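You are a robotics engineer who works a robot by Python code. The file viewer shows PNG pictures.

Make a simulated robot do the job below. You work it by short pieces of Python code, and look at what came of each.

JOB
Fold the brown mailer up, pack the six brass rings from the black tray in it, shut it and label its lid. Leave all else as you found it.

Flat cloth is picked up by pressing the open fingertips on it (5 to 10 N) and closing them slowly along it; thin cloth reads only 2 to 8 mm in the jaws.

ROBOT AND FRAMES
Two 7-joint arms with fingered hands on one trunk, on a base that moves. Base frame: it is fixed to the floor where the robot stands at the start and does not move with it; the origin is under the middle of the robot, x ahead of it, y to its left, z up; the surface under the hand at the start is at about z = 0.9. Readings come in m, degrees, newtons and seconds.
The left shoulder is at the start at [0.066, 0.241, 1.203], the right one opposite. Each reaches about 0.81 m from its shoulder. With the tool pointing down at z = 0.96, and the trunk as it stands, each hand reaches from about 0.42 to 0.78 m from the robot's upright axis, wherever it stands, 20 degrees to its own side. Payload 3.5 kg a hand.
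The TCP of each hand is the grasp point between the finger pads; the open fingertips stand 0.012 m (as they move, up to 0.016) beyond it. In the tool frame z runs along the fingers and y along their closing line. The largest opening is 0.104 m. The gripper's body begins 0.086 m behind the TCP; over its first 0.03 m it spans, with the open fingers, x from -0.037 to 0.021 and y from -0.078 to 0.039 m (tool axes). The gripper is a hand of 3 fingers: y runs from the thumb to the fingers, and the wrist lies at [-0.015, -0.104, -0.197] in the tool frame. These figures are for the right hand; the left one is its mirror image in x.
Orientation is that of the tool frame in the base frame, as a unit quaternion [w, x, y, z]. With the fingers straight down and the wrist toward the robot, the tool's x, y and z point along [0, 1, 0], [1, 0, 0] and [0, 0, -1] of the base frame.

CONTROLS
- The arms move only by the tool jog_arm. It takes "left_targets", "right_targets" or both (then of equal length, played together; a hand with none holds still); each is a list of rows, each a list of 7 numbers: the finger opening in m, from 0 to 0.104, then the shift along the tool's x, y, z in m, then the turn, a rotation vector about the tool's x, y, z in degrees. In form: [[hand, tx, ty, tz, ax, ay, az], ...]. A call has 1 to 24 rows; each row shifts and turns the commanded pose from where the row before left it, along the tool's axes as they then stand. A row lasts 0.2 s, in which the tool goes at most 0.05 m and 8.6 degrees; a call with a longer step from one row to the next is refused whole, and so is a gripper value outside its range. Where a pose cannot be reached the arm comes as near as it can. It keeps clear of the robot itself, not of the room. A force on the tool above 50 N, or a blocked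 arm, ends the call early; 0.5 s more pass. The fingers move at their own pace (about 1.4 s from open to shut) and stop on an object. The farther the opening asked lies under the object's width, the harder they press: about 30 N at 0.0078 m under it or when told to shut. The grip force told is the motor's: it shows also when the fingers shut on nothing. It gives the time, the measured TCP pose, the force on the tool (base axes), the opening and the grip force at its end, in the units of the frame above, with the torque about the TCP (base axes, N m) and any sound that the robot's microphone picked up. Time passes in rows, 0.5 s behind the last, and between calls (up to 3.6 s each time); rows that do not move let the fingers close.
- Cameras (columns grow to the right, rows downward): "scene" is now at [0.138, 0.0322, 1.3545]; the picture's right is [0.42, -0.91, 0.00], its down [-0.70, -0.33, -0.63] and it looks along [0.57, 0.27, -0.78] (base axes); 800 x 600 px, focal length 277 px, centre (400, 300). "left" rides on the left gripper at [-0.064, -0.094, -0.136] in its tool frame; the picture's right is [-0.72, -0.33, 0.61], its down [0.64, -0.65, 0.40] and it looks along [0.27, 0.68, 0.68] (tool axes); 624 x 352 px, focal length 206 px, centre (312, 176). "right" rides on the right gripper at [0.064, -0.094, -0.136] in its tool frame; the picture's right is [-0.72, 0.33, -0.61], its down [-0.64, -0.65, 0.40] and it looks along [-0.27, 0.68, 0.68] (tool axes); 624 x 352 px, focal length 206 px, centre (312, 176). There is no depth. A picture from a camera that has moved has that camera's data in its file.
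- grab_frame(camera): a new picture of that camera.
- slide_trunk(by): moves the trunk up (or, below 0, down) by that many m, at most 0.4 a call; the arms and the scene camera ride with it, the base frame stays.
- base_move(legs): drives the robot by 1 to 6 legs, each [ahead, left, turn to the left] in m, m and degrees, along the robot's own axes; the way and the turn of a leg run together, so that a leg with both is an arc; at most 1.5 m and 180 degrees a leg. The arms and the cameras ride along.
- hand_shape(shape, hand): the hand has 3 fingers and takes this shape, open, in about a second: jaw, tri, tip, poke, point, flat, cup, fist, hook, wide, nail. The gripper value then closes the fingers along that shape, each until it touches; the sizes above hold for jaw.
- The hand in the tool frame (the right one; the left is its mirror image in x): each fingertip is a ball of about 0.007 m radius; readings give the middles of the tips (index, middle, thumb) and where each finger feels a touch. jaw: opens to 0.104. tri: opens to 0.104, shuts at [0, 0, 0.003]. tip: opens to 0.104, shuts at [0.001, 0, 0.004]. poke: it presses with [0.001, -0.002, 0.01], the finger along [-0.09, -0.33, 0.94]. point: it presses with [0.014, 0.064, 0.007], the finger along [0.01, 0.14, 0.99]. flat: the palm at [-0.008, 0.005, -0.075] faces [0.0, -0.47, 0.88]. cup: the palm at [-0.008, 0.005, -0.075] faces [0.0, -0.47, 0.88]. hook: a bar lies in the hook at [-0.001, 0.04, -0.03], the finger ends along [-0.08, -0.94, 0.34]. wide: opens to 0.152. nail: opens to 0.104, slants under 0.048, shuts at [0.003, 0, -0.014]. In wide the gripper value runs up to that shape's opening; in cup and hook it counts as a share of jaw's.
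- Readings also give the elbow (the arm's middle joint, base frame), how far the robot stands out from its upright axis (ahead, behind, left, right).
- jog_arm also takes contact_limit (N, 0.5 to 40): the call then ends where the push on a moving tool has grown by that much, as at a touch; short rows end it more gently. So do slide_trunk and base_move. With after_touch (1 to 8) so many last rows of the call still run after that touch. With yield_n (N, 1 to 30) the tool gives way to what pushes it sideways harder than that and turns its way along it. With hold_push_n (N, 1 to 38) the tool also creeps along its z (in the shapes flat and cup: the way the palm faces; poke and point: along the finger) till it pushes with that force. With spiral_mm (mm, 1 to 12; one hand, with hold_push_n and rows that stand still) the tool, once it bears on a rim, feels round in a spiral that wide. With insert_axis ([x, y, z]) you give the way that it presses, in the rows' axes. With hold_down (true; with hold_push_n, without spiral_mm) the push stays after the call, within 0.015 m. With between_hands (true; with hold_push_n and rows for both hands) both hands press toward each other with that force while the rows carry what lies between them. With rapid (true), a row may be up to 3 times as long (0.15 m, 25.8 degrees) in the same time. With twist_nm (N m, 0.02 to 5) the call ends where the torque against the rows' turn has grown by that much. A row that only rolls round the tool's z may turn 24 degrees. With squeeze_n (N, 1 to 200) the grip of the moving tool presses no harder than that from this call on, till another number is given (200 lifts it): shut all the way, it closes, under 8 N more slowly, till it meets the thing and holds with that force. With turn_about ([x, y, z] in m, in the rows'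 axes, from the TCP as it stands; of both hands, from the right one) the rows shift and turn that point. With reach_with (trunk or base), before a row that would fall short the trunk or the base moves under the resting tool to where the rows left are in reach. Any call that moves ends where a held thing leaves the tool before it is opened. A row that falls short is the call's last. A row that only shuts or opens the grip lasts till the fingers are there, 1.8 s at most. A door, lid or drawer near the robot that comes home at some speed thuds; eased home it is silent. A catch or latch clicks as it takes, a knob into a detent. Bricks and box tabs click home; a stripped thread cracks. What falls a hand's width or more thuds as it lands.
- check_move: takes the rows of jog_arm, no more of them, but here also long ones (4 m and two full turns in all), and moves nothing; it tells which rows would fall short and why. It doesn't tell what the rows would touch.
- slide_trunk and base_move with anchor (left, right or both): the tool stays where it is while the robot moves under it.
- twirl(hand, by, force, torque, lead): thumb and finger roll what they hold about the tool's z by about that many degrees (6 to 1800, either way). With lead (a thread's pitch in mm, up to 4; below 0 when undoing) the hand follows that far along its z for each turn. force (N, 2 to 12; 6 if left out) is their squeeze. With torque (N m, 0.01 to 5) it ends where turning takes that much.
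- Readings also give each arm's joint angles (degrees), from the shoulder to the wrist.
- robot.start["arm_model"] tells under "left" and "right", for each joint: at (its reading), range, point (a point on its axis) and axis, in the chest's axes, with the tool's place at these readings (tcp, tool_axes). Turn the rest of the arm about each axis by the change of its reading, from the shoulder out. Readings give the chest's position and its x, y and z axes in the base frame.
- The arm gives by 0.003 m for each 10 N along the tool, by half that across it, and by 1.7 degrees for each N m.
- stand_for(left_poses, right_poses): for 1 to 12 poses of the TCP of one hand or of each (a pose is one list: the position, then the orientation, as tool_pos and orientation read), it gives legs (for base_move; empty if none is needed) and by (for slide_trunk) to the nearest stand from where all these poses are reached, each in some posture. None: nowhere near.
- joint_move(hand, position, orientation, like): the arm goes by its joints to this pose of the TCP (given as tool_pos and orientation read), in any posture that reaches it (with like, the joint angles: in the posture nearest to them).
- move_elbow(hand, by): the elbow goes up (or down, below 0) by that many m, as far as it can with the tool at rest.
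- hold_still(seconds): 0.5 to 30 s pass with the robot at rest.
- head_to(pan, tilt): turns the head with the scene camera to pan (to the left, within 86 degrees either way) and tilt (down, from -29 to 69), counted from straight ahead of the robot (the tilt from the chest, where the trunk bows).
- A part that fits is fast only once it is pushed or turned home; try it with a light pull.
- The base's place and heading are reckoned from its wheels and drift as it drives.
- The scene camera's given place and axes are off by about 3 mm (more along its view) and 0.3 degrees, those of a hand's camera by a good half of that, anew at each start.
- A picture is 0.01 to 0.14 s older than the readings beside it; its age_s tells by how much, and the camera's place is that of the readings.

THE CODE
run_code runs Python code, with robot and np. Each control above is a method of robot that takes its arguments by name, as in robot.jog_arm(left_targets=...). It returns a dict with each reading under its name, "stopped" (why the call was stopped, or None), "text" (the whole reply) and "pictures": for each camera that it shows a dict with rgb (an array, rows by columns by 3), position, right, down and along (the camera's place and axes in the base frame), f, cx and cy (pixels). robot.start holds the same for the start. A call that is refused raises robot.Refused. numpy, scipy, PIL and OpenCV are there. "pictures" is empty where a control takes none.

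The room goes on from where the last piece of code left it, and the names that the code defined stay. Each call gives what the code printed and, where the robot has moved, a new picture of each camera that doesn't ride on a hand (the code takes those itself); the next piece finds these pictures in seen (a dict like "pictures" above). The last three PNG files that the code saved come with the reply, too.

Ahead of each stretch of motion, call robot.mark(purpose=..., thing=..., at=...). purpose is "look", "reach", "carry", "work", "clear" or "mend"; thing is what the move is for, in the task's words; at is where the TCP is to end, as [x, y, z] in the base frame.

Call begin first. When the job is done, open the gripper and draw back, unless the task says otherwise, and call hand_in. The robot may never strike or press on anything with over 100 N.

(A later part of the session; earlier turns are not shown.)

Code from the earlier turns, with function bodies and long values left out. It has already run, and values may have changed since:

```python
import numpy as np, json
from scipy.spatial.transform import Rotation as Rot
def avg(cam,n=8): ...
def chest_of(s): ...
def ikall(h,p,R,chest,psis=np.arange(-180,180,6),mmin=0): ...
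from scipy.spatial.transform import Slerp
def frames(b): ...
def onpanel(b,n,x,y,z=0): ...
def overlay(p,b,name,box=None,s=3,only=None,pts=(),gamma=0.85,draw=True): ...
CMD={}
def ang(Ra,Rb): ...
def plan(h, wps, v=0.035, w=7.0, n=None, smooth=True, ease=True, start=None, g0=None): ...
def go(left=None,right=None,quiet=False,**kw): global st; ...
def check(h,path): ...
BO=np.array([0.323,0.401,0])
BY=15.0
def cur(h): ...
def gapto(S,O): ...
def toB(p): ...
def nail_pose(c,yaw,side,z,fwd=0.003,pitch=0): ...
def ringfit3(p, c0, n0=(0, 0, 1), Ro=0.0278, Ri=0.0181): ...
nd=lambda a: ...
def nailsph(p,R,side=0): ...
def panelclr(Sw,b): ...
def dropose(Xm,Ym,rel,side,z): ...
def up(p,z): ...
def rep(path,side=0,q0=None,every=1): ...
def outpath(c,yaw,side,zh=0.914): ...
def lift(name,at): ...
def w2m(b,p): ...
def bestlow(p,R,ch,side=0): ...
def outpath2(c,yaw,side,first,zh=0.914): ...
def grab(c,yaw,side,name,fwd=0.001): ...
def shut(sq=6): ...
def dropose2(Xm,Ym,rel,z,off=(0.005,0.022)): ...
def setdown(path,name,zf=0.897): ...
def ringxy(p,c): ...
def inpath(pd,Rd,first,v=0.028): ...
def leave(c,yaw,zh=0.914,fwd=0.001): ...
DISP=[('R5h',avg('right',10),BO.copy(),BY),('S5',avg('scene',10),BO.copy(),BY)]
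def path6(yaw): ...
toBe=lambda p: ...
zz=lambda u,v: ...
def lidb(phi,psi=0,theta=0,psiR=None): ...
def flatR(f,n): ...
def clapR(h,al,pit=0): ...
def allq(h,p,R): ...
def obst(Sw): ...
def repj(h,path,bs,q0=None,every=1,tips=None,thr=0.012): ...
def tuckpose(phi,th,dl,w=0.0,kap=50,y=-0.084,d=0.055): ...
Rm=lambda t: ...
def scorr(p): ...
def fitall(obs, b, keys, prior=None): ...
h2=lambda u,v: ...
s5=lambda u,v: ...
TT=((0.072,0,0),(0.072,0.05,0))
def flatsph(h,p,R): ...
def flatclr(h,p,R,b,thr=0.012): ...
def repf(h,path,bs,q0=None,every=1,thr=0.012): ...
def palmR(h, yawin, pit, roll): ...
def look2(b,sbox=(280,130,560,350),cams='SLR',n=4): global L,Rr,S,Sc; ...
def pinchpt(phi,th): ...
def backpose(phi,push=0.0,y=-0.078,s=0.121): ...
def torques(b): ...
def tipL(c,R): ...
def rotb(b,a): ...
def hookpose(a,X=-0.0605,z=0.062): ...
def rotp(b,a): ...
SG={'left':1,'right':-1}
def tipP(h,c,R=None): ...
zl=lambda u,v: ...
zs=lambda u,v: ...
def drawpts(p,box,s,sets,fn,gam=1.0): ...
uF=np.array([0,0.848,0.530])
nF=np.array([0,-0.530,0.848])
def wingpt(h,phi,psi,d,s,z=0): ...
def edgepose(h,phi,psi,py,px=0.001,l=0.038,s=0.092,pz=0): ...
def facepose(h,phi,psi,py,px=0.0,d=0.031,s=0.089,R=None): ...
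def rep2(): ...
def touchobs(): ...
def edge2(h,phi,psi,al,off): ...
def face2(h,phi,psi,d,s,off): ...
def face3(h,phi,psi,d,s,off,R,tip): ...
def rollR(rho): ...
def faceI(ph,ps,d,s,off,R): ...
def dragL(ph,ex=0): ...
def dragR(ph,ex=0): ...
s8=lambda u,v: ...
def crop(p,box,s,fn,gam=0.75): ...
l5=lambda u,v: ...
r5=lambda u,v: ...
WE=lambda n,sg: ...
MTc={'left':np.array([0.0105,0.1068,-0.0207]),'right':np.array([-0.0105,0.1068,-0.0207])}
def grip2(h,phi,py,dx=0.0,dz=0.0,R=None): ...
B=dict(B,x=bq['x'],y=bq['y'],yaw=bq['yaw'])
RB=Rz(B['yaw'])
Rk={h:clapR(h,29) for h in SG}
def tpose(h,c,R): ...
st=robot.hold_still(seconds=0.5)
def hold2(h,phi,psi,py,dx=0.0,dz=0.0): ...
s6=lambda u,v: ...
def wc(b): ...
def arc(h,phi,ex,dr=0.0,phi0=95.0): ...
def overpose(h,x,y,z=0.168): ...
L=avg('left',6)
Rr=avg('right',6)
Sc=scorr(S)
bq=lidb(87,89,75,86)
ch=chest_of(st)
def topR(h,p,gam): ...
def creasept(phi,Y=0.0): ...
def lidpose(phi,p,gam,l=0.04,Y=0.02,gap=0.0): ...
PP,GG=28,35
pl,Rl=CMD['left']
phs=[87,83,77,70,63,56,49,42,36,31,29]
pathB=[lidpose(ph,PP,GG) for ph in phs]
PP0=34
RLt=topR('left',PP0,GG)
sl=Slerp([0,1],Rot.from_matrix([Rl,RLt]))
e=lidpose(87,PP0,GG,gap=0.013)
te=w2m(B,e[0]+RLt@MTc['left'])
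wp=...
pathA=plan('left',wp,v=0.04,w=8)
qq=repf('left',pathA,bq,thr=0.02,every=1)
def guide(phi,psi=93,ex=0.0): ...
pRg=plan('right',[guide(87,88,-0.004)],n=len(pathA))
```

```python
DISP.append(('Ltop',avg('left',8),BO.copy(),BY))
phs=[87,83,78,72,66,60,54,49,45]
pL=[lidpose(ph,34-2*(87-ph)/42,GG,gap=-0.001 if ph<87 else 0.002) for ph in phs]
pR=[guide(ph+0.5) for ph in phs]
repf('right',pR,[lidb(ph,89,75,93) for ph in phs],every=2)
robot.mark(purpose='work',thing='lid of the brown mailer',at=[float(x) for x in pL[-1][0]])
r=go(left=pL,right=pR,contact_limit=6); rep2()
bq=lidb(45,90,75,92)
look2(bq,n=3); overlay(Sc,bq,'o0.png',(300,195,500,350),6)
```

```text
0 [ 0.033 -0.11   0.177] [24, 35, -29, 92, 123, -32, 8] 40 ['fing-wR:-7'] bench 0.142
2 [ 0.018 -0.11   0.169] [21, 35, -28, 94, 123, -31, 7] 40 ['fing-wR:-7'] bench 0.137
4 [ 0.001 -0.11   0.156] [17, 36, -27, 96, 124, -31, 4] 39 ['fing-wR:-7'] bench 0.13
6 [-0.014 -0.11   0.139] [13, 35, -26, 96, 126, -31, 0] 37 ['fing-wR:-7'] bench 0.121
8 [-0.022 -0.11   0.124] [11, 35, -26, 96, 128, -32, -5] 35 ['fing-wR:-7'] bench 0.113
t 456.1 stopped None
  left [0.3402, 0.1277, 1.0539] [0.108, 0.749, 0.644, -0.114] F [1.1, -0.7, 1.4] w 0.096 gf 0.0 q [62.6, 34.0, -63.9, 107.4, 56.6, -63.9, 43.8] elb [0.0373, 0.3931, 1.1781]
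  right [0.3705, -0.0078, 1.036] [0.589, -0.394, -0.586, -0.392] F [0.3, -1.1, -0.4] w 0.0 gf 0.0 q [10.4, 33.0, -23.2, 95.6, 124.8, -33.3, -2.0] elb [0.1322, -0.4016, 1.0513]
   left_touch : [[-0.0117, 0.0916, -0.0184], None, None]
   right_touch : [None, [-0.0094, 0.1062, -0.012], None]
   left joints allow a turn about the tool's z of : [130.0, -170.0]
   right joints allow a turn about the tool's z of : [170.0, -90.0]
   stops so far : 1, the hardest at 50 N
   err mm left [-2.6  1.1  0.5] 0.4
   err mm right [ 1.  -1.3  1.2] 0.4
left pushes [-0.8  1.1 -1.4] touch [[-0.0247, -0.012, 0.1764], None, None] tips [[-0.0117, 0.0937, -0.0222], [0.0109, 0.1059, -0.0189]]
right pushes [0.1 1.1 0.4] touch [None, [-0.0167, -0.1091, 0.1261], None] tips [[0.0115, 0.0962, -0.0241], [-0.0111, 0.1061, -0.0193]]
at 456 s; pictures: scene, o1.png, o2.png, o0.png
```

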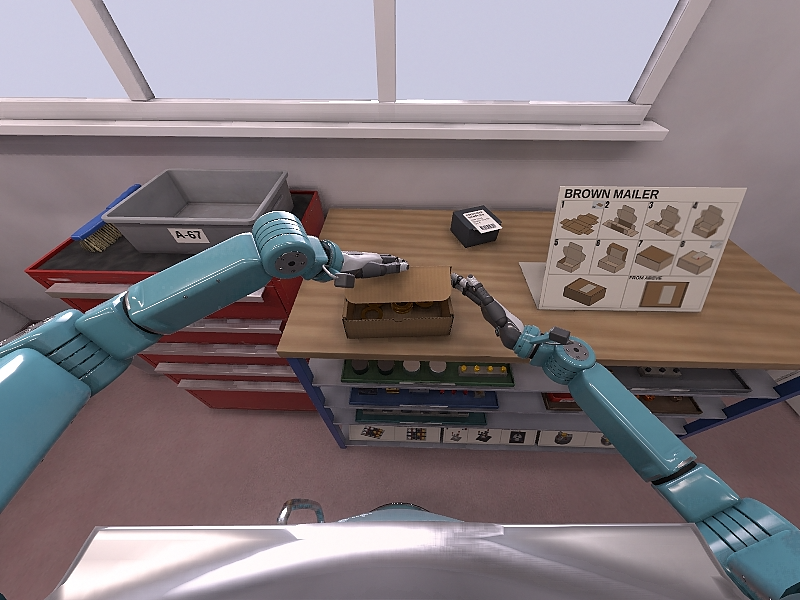

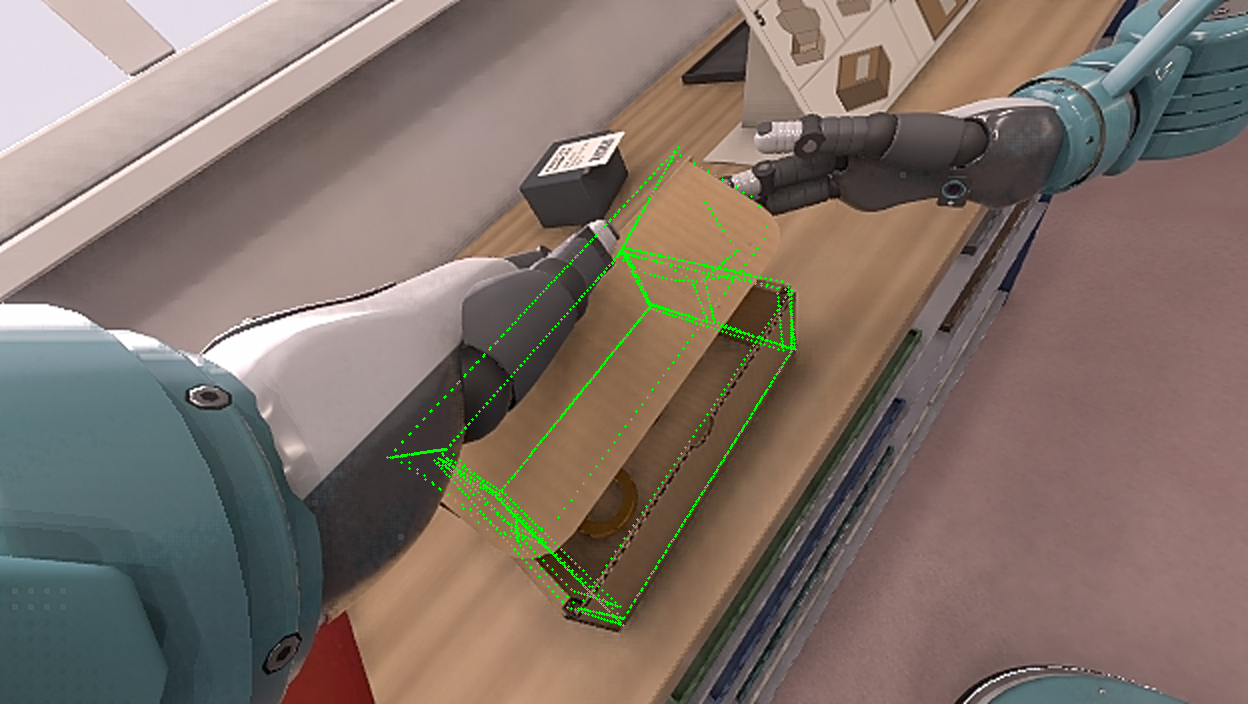

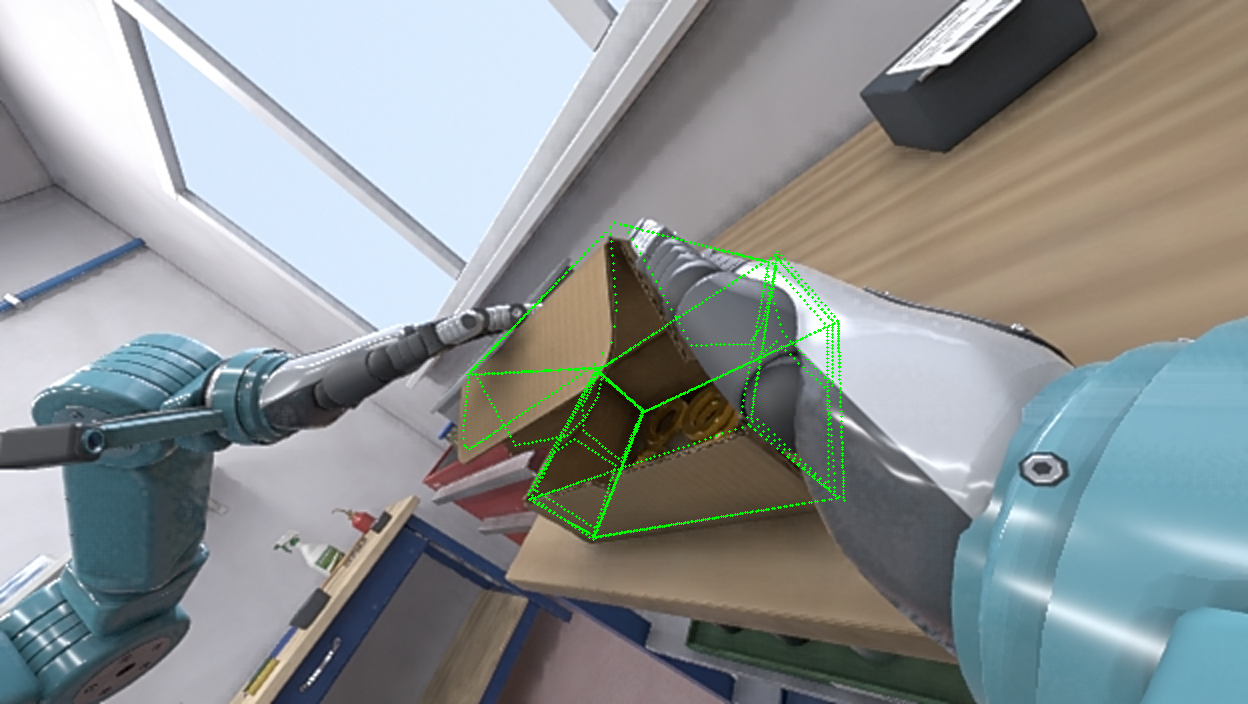

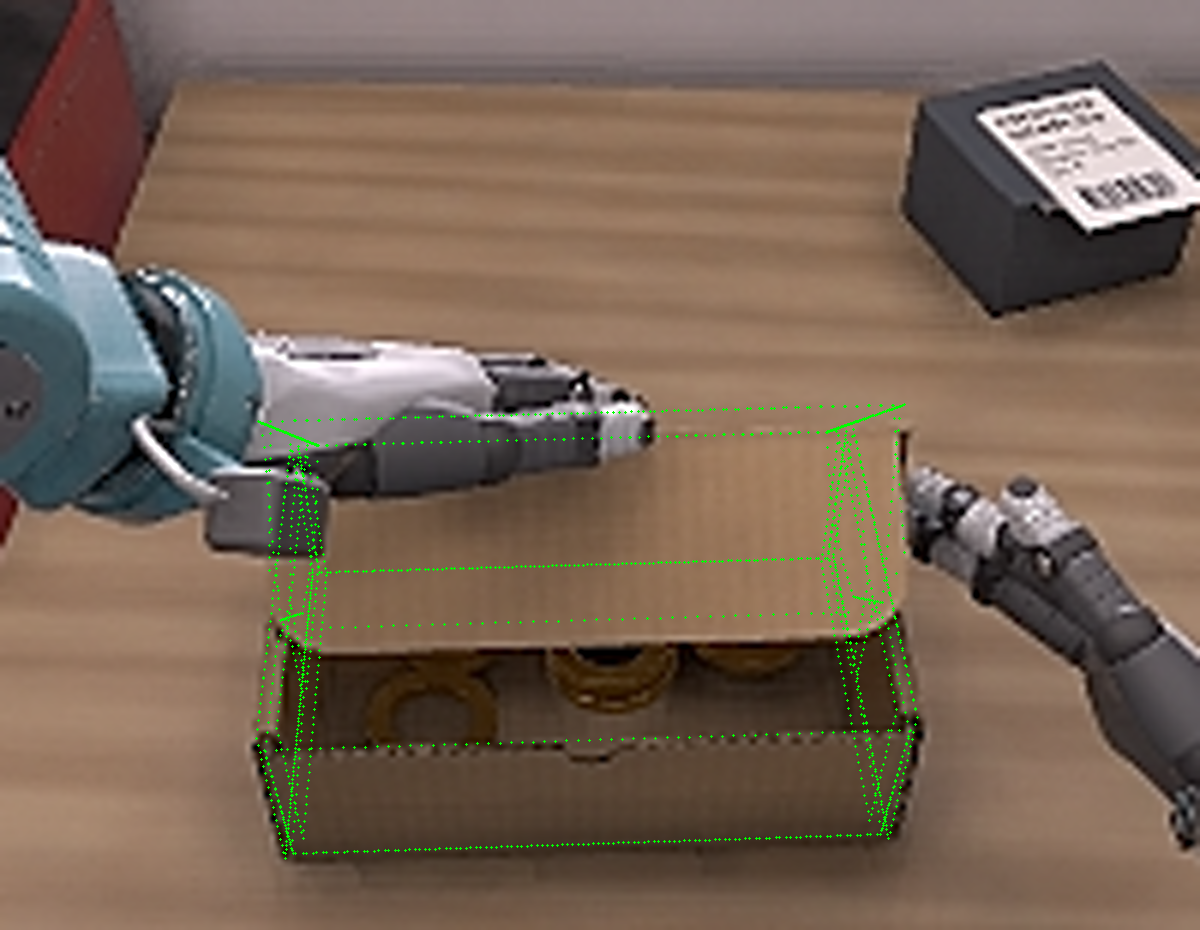

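```python
ch=chest_of(st); DISP.append(('Ltop2',avg('left',8),BO.copy(),BY))
obs=[(Sc,s6(400,654),'tuck',TT),(Sc,s6(800,644),'tuck',TT),(Sc,s6(906,430),'lid',(0.153,-0.11,0)),(L,h2(640,442),'tuck',TT),(L,h2(687,157),'lid',(0.153,-0.11,0)),(Rr,h2(615,238),'lid',(0.153,-0.11,0)),(Rr,h2(540,418),'tuck',TT)]
bq=fitall(obs,lidb(42,90,75,92),['lid','tuck'])
Fi=np.linalg.inv(frames(bq)['lid']); p,R=cur('left')
print([np.round((Fi@[*(p+R@np.array(t)),1])[:3],4).tolist() for t in st['left_fingertips']])
def tuckpt(phi,th,x,z=-0.0086,Y=0.0): return onpanel(lidb(phi,90,th),'tuck',x,Y,z)
print(np.round(w2m(B,tuckpt(29,75,0.05)),4),np.round(w2m(B,tuckpt(29,102,0.05)),4))
for yi,pit,roll in [(30,10,85),(45,10,85),(55,10,85),(45,20,85),(45,10,45),(45,5,0),(55,5,0),(35,20,85),(20,20,85)]:
    R=palmR('right',yi,pit,roll); row=[]
    for c in (tuckpt(29,75,0.05,-0.02),tuckpt(24,101,0.05)):
        p=c-R@MTc['right']; s=[(round(m),int(psi),np.round(q).astype(int).tolist()) for psi,q,m in ikall('right',p,R,ch) if q[5]<0 and q[4]>-60]
        row.append(max(s) if s else None)
    print(yi,pit,roll,row)
```

```text
res [-0.3 -0.7 -0.2  0.1 -0.6  1.1  0.6  2.3 -0.5  0.2]
shift [0. 0.] dyaw 0.0 phi 41.7 {'tuck': 71.6}
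[[0.1437, -0.012, -0.0079], [0.1214, -0.0006, -0.0144], [0.1959, -0.0097, -0.0039]]
[-0.095  -0.      0.1227] [-0.077  -0.      0.1074]
30 10 85 [(13, 114, [93, 31, -131, 131, -5, -61, 113]), (22, 108, [83, 33, -125, 122, -7, -55, 108])]
45 10 85 [(19, 108, [88, 45, -123, 125, -2, -33, 92]), (28, 102, [77, 45, -113, 116, -1, -28, 84])]
55 10 85 [(26, 108, [88, 49, -120, 118, 10, -16, 73]), (35, 102, [76, 47, -110, 109, 26, -12, 52])]
45 20 85 [(17, 114, [101, 40, -128, 127, 22, -34, 83]), (26, 108, [90, 41, -120, 118, 24, -31, 73])]
45 10 45 [(25, 102, [78, 51, -112, 119, -5, -9, 123]), (35, 96, [66, 48, -102, 109, 36, -4, 77])]
45 5 0 [(35, 60, [20, 43, -48, 109, 125, -25, 6]), (47, 42, [13, 29, -33, 97, 113, -41, 7])]
55 5 0 [(45, 48, [18, 34, -34, 99, 118, -50, 9]), (47, 42, [20, 27, -31, 87, 117, -56, 3])]
35 20 85 [(13, 120, [105, 31, -133, 131, 14, -47, 105]), (22, 108, [89, 36, -121, 122, 16, -46, 91])]
20 20 85 [(12, 126, [107, 15, -134, 132, 20, -66, 127]), (20, 114, [94, 22, -127, 124, 16, -64, 115])]
at 456 s; pictures: none, as the robot has not moved
```

```python
TH0=72
pl,Rl=CMD['left']; errL=cur('left')[0]-pl
def lidtip(phi,s=0.1214,Y=-0.0006,R=None,push=0.0):
    R=Rl if R is None else R
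    return (onpanel(lidb(phi),'lid',s,Y,-0.0086+push)-R@MTc['left']-errL*[1,1,0],R,0.104)
e=lidtip(29,push=0.001); print(np.round(w2m(B,e[0]+Rl@MTc['left']),4),np.round(w2m(B,pl+Rl@MTc['left']),4))
pr,Rr0=CMD['right']
for yi,pit,roll in [(40,12,85),(30,12,85),(35,5,0)]:
    Rt=palmR('right',yi,pit,roll); sl=Slerp([0,1],Rot.from_matrix([Rr0,Rt])); te=w2m(B,tuckpt(29,TH0,0.052,-0.0086-0.014))
    wp=[tpose('right',[-0.025,-0.135,0.124],sl(0.08).as_matrix()),tpose('right',[-0.08,-0.14,0.13],sl(0.35).as_matrix()),tpose('right',[-0.128,-0.08,0.137],sl(0.72).as_matrix()),tpose('right',te+[-0.012,-0.015,0.002],sl(0.97).as_matrix()),tpose('right',te,Rt)]
    pR=plan('right',wp,v=0.035,w=8); pL=plan('left',[lidtip(35,push=-0.002),e],n=len(pR))
    print(yi,pit,roll,len(pR),np.round(te,3))
    bsx=[lidb(42-13*(i+1)/len(pR),90,TH0) for i in range(len(pR))]
    ext=[(tuckpt(29,102,0.052)-Rt@MTc['right'],Rt,0.104)]
    repf('right',pR+ext,bsx+[lidb(29,90,102)],thr=0.015,every=2); check('right',pR+ext)
    print([round(gapto(flatsph('right',a[0],a[1])[0],flatsph('left',b_[0],b_[1])[0]),3) for a,b_ in zip(pR+ext,pL+pL[-1:])])
```

```text
[-0.0208 -0.0026  0.144 ] [ 0.0014 -0.0031  0.1717]
40 12 85 13 [-0.108 -0.     0.134]
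0 [-0.028 -0.123  0.123] [10, 35, -23, 96, 125, -35, -4] 39 ['fing-wR:4'] bench 0.117
2 [-0.057 -0.141  0.124] [6, 42, -19, 102, 117, -37, -7] 42 [] bench 0.145
4 [-0.091 -0.131  0.127] [1, 47, -19, 112, 105, -34, -6] 31 [] bench 0.182
6 [-0.119 -0.106  0.129] [0, 51, -23, 122, 81, -31, 7] 21 ['fing-tuck:13'] bench 0.217
8 [-0.133 -0.078  0.13 ] [2, 48, -24, 129, 57, -40, 16] 14 [] bench 0.244
10 [-0.128 -0.039  0.13 ] [8, 38, -29, 132, 38, -55, 16] 11 [] bench 0.26
12 [-0.111 -0.002  0.126] [14, 29, -35, 130, 28, -64, 12] 14 ['fing-tuck:11'] bench 0.259
13 [-0.081 -0.002  0.098] [15, 27, -35, 120, 30, -58, 8] 23 ['fing-front:12', 'fing-tuck:1'] bench 0.219
check right every row is in reach
right fingertips at the last pose, as now bent (base frame): [[0.351, 0.101, 1.008], [0.376, 0.101, 1.005], [0.305, 0.076, 1.022]]
[np.float64(0.108), np.float64(0.119), np.float64(0.125), np.float64(0.121), np.float64(0.111), np.float64(0.101), np.float64(0.092), np.float64(0.085), np.float64(0.077), np.float64(0.066), np.float64(0.053), np.float64(0.041), np.float64(0.035), np.float64(0.051)]
30 12 85 12 [-0.108 -0.     0.134]
0 [-0.028 -0.124  0.123] [10, 35, -22, 97, 123, -35, -3] 40 ['fing-wR:5'] bench 0.12
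2 [-0.061 -0.141  0.124] [6, 46, -24, 106, 117, -30, -4] 37 [] bench 0.158
4 [-0.097 -0.127  0.127] [4, 55, -28, 119, 91, -22, 11] 25 [] bench 0.204
6 [-0.126 -0.097  0.13 ] [-3, 48, -22, 130, 54, -35, 29] 13 [] bench 0.245
8 [-0.132 -0.065  0.13 ] [1, 39, -26, 136, 32, -52, 30] 7 [] bench 0.271
10 [-0.123 -0.014  0.128] [10, 28, -39, 135, 12, -68, 27] 8 [] bench 0.282
12 [-0.081 -0.001  0.098] [13, 22, -39, 123, 12, -63, 21] 20 ['fing-front:12', 'fing-tuck:1'] bench 0.235
check right every row is in reach
right fingertips at the last pose, as now bent (base frame): [[0.352, 0.106, 1.008], [0.376, 0.101, 1.005], [0.302, 0.089, 1.022]]
[np.float64(0.108), np.float64(0.119), np.float64(0.123), np.float64(0.117), np.float64(0.106), np.float64(0.095), np.float64(0.086), np.float64(0.077), np.float64(0.066), np.float64(0.052), np.float64(0.039), np.float64(0.034), np.float64(0.052)]
35 5 0 8 [-0.108 -0.     0.134]
0 [-0.03  -0.127  0.124] [9, 35, -22, 96, 127, -35, -3] 36 ['fing-wR:8'] bench 0.117
2 [-0.092 -0.131  0.131] [-3, 41, -16, 109, 126, -34, 0] 35 [] bench 0.164
4 [-0.134 -0.075  0.137] [-5, 44, -25, 120, 119, -23, 6] 24 [] bench 0.202
6 [-0.124 -0.006  0.136] [12, 43, -46, 119, 98, -11, 28] 25 [] bench 0.196
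8 [-0.084  0.005  0.106] [13, 34, -43, 106, 108, -19, 15] 37 ['fing-tuck:6'] bench 0.147
check right every row is in reach
right fingertips at the last pose, as now bent (base frame): [[0.37, 0.094, 1.029], [0.376, 0.101, 1.006], [0.347, 0.057, 1.062]]
[np.float64(0.111), np.float64(0.123), np.float64(0.118), np.float64(0.097), np.float64(0.075), np.float64(0.05), np.float64(0.023), np.float64(0.015), np.float64(0.017)]
at 456 s; pictures: scene
```

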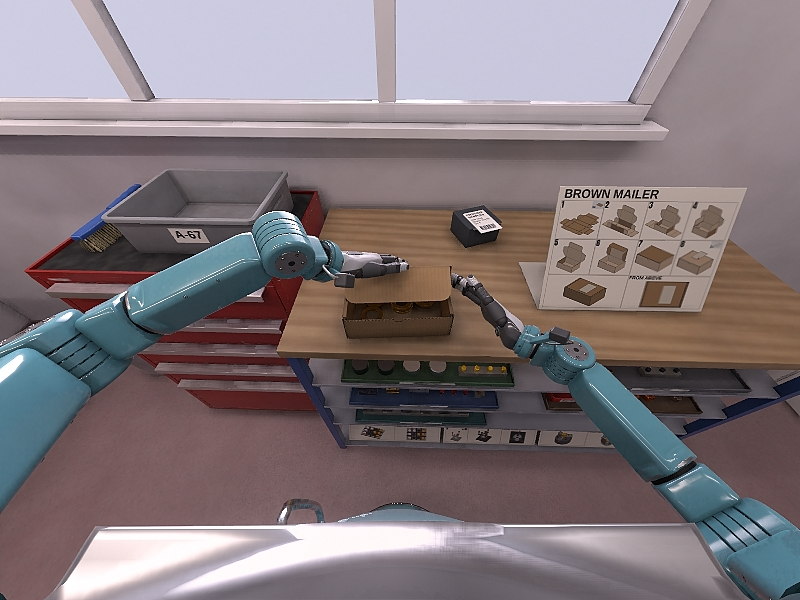

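```python
Rt=palmR('right',40,12,85); sl=Slerp([0,1],Rot.from_matrix([Rr0,Rt])); te=w2m(B,tuckpt(29,TH0,0.057,-0.0086-0.016))
wp=[tpose('right',[-0.024,-0.137,0.125],sl(0.08).as_matrix()),tpose('right',[-0.08,-0.145,0.135],sl(0.35).as_matrix()),tpose('right',[-0.13,-0.085,0.142],sl(0.72).as_matrix()),tpose('right',te+[-0.012,-0.015,0.004],sl(0.97).as_matrix()),tpose('right',te,Rt)]
pR=plan('right',wp,v=0.035,w=8); e=lidtip(29,push=0.001); pL=plan('left',[lidtip(35,push=-0.002),e],n=len(pR)-3)
repf('right',pR,[lidb(42-13*min(1,(i+1)/(len(pR)-3)),90,TH0) for i in range(len(pR))],thr=0.02); check('right',pR)
robot.mark(purpose='reach',thing='tuck flap of the brown mailer',at=[float(x) for x in pR[-1][0]])
r=go(left=pL,right=pR); rep2()
bq=lidb(29,90,TH0)
look2(bq,n=3); overlay(Sc,bq,'o0.png',(300,220,500,375),6)
```

```text
0 [-0.027 -0.124  0.124] [10, 35, -22, 96, 125, -35, -4] 39 ['fing-wR:5'] bench 0.117
1 [-0.037 -0.139  0.125] [9, 39, -20, 97, 122, -38, -6] 42 [] bench 0.128
2 [-0.056 -0.146  0.127] [6, 42, -18, 102, 117, -38, -7] 42 [] bench 0.147
3 [-0.077 -0.145  0.13 ] [3, 47, -19, 108, 115, -35, -9] 36 [] bench 0.168
4 [-0.092 -0.136  0.132] [2, 50, -20, 112, 108, -32, -6] 31 [] bench 0.186
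5 [-0.106 -0.124  0.134] [2, 53, -23, 118, 97, -29, -1] 26 ['fing-tuck:16'] bench 0.204
6 [-0.119 -0.111  0.135] [1, 54, -23, 123, 83, -29, 7] 21 ['fing-tuck:18'] bench 0.222
7 [-0.13  -0.096  0.136] [0, 52, -23, 127, 69, -33, 14] 16 [] bench 0.238
8 [-0.135 -0.083  0.135] [2, 51, -25, 130, 57, -38, 18] 13 [] bench 0.25
9 [-0.135 -0.065  0.134] [4, 46, -26, 132, 48, -46, 18] 11 [] bench 0.258
10 [-0.132 -0.041  0.132] [9, 41, -31, 133, 38, -53, 19] 10 [] bench 0.264
11 [-0.127 -0.014  0.128] [13, 35, -36, 133, 29, -60, 17] 11 [] bench 0.267
12 [-0.116 -0.002  0.124] [14, 31, -37, 130, 27, -62, 15] 13 ['fing-tuck:13'] bench 0.26
check right every row is in reach
right fingertips at the last pose, as now bent (base frame): [[0.319, 0.088, 1.034], [0.344, 0.088, 1.032], [0.273, 0.063, 1.048]]
t 459.6 stopped None
  left [0.3228, 0.1192, 1.0267] [0.107, 0.749, 0.644, -0.113] F [-0.6, -0.3, 1.1] w 0.096 gf 0.1 q [58.4, 35.2, -65.3, 110.9, 51.8, -62.3, 46.4] elb [0.0201, 0.3928, 1.164]
  right [0.2832, 0.0084, 0.9847] [-0.005, 0.255, 0.956, 0.146] F [-0.3, 0.0, -0.6] w 0.0 gf 0.1 q [19.6, 36.1, -43.8, 130.5, 25.9, -59.6, 22.5] elb [0.1658, -0.3987, 1.0643]
   left_touch : [[-0.0111, 0.0925, -0.0193], [0.0115, 0.103, -0.0142], None]
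   left joints allow a turn about the tool's z of : [180.0, -150.0]
   right joints allow a turn about the tool's z of : [70.0, -290.0]
   stops so far : 1, the hardest at 50 N
   err mm left [0.8 0.5 1. ] 0.2
   err mm right [-0.3 -1.4  1.3] 0.1
left pushes [ 0.7  0.1 -1.1] touch [[-0.0428, -0.0132, 0.1498], [-0.0235, -0.0014, 0.1382], None] tips [[-0.0109, 0.0964, -0.0245], [0.0106, 0.1055, -0.0195]]
right pushes [ 0.3 -0.1  0.6] touch [] tips [[0.0115, 0.0962, -0.0241], [-0.0111, 0.1061, -0.0193]]
at 460 s; pictures: scene, o1.png, o2.png, o0.png
```

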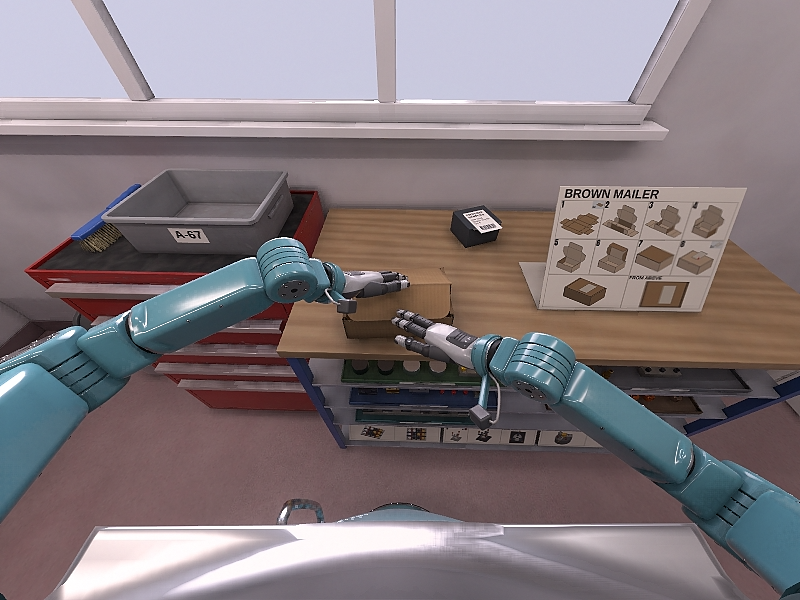

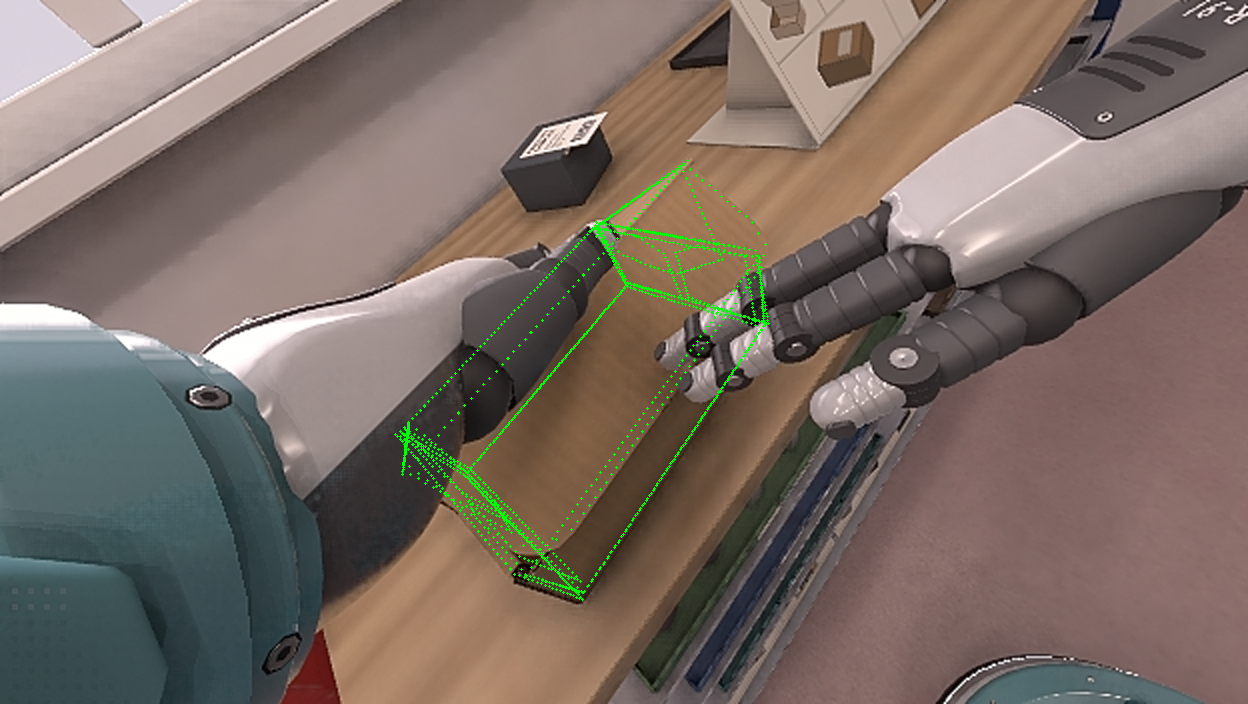

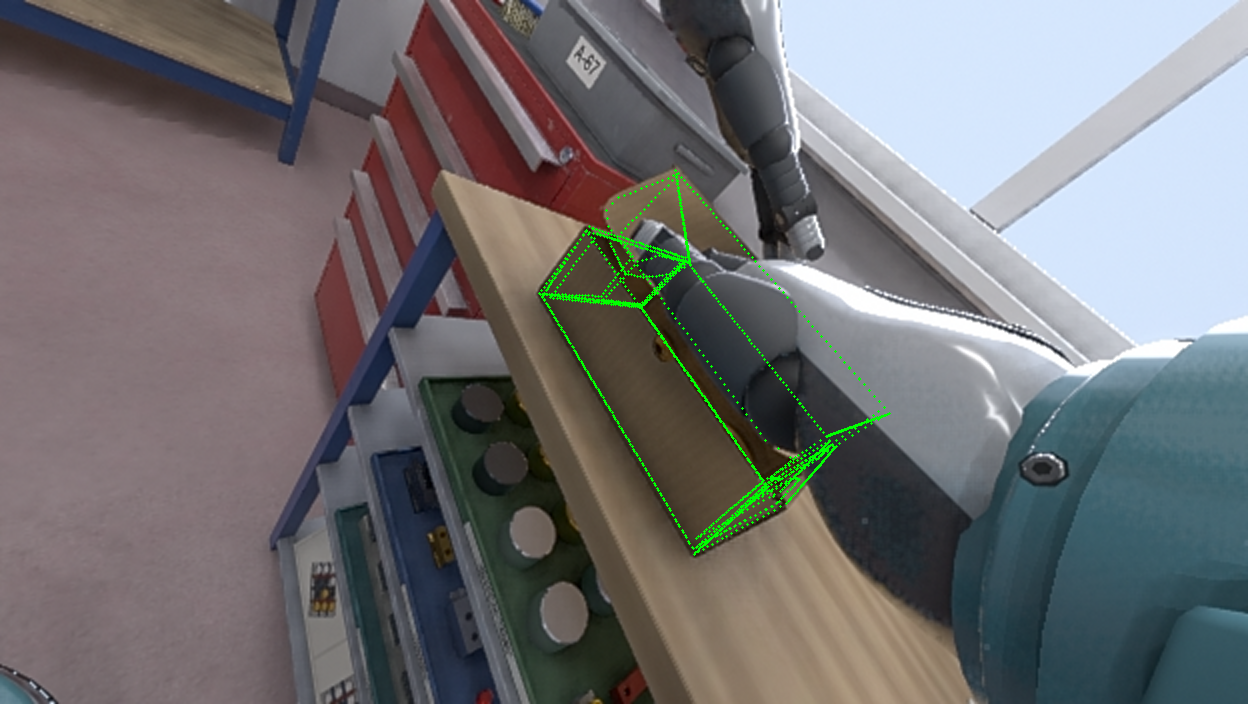

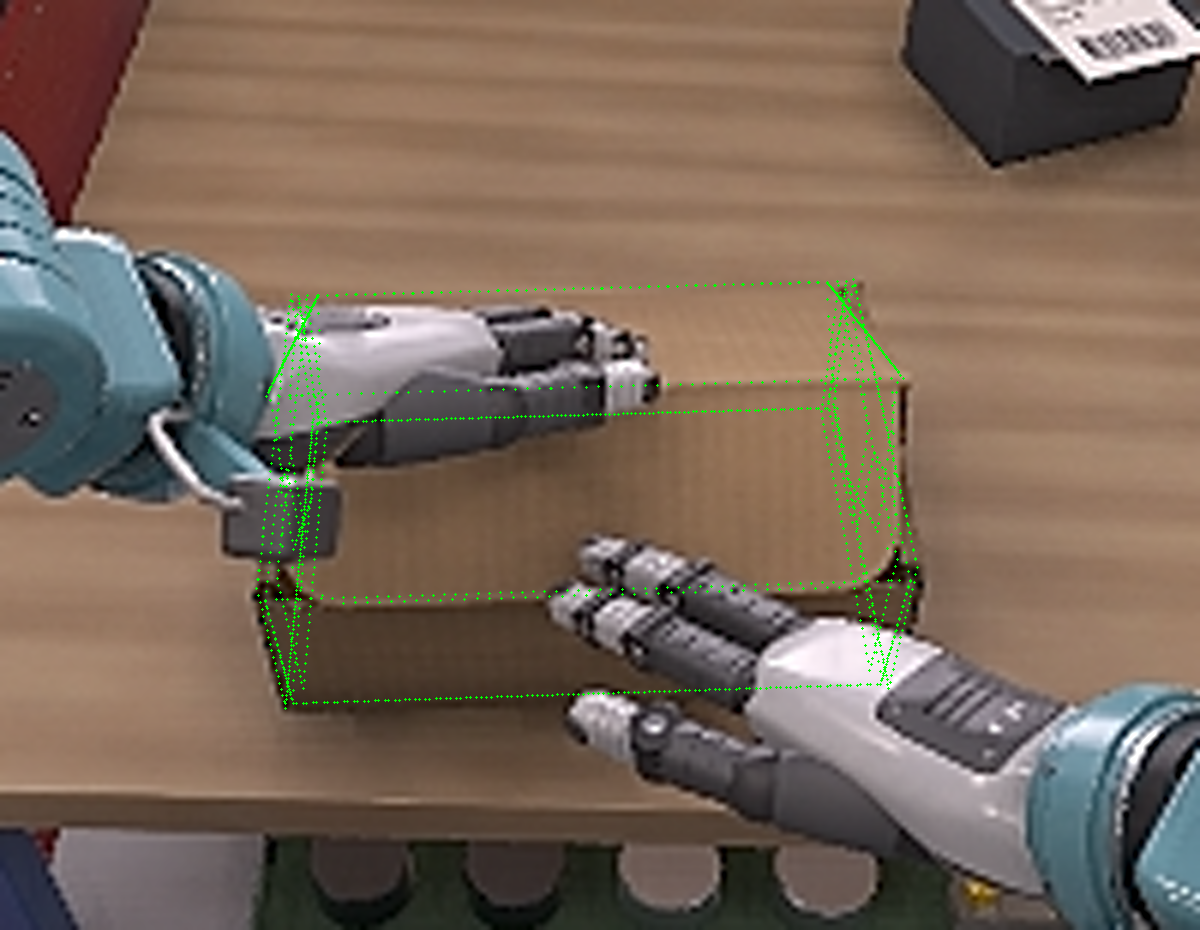

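```python
def tuckpose(phi,th,x,pre): return (tuckpt(phi,th,x,-0.0086+pre)-Rt@MTc['right'],Rt,0.104)
pR=[tuckpose(29.3,TH0,0.057,-0.007),tuckpose(29.3,TH0,0.057,0.0),tuckpose(29.3,79,0.056,0.001),tuckpose(29.3,86,0.0545,0.002),tuckpose(29.3,92,0.053,0.003),tuckpose(29.3,97,0.052,0.0035),tuckpose(29.3,100,0.051,0.004)]
print([np.round(w2m(B,x[0]+Rt@MTc['right']),4).tolist() for x in pR])
robot.mark(purpose='work',thing='tuck flap of the brown mailer',at=[float(x) for x in pR[-1][0]])
r=go(right=pR+pR[-1:]*2); rep2()
bq=lidb(29.3,90,100)
look2(bq,n=3); overlay(Sc,bq,'o0.png',(300,220,500,375),6); overlay(L,bq,'o1.png',(190,60,450,320),5,gamma=0.7); overlay(Rr,bq,'o2.png',(230,60,490,320),5,gamma=0.7)
```

```text
[[-0.1062, -0.0, 0.1262], [-0.1015, -0.0, 0.121], [-0.0957, -0.0, 0.1156], [-0.0892, -0.0, 0.1114], [-0.083, -0.0, 0.1088], [-0.0782, -0.0, 0.1072], [-0.0749, -0.0, 0.1067]]
t 461.9 stopped None
  right [0.318, 0.0231, 0.9578] [-0.003, 0.252, 0.956, 0.149] F [-3.4, -0.8, 1.0] w 0.0 gf 0.0 q [22.6, 34.3, -44.9, 119.9, 29.3, -52.3, 17.5] elb [0.1767, -0.3855, 1.0651]
   left_mean force : [0.73, 0.01, 0.46]
   left_touch : [None, [0.0112, 0.1043, -0.014], None]
   right_mean force : [-2.82, -1.2, 0.89]
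   right_touch : [None, [-0.0136, 0.1146, -0.0192], None]
   right joints allow a turn about the tool's z of : [70.0, -220.0]
   stops so far : 1, the hardest at 50 N
   err mm right [-0.5 -0.8 -0.6] 0.6
left pushes [-0.7  0.3 -0.5] touch [None, [-0.0229, -0.0022, 0.1382], None] tips [[-0.0121, 0.0953, -0.0256], [0.0106, 0.1055, -0.0195]]
right pushes [ 3.1  0.1 -0.9] touch [None, [-0.0682, 0.0024, 0.1075], None] tips [[0.0115, 0.0962, -0.0241], [-0.0103, 0.1057, -0.0201]]
at 462 s; pictures: scene, o0.png, o1.png, o2.png
```

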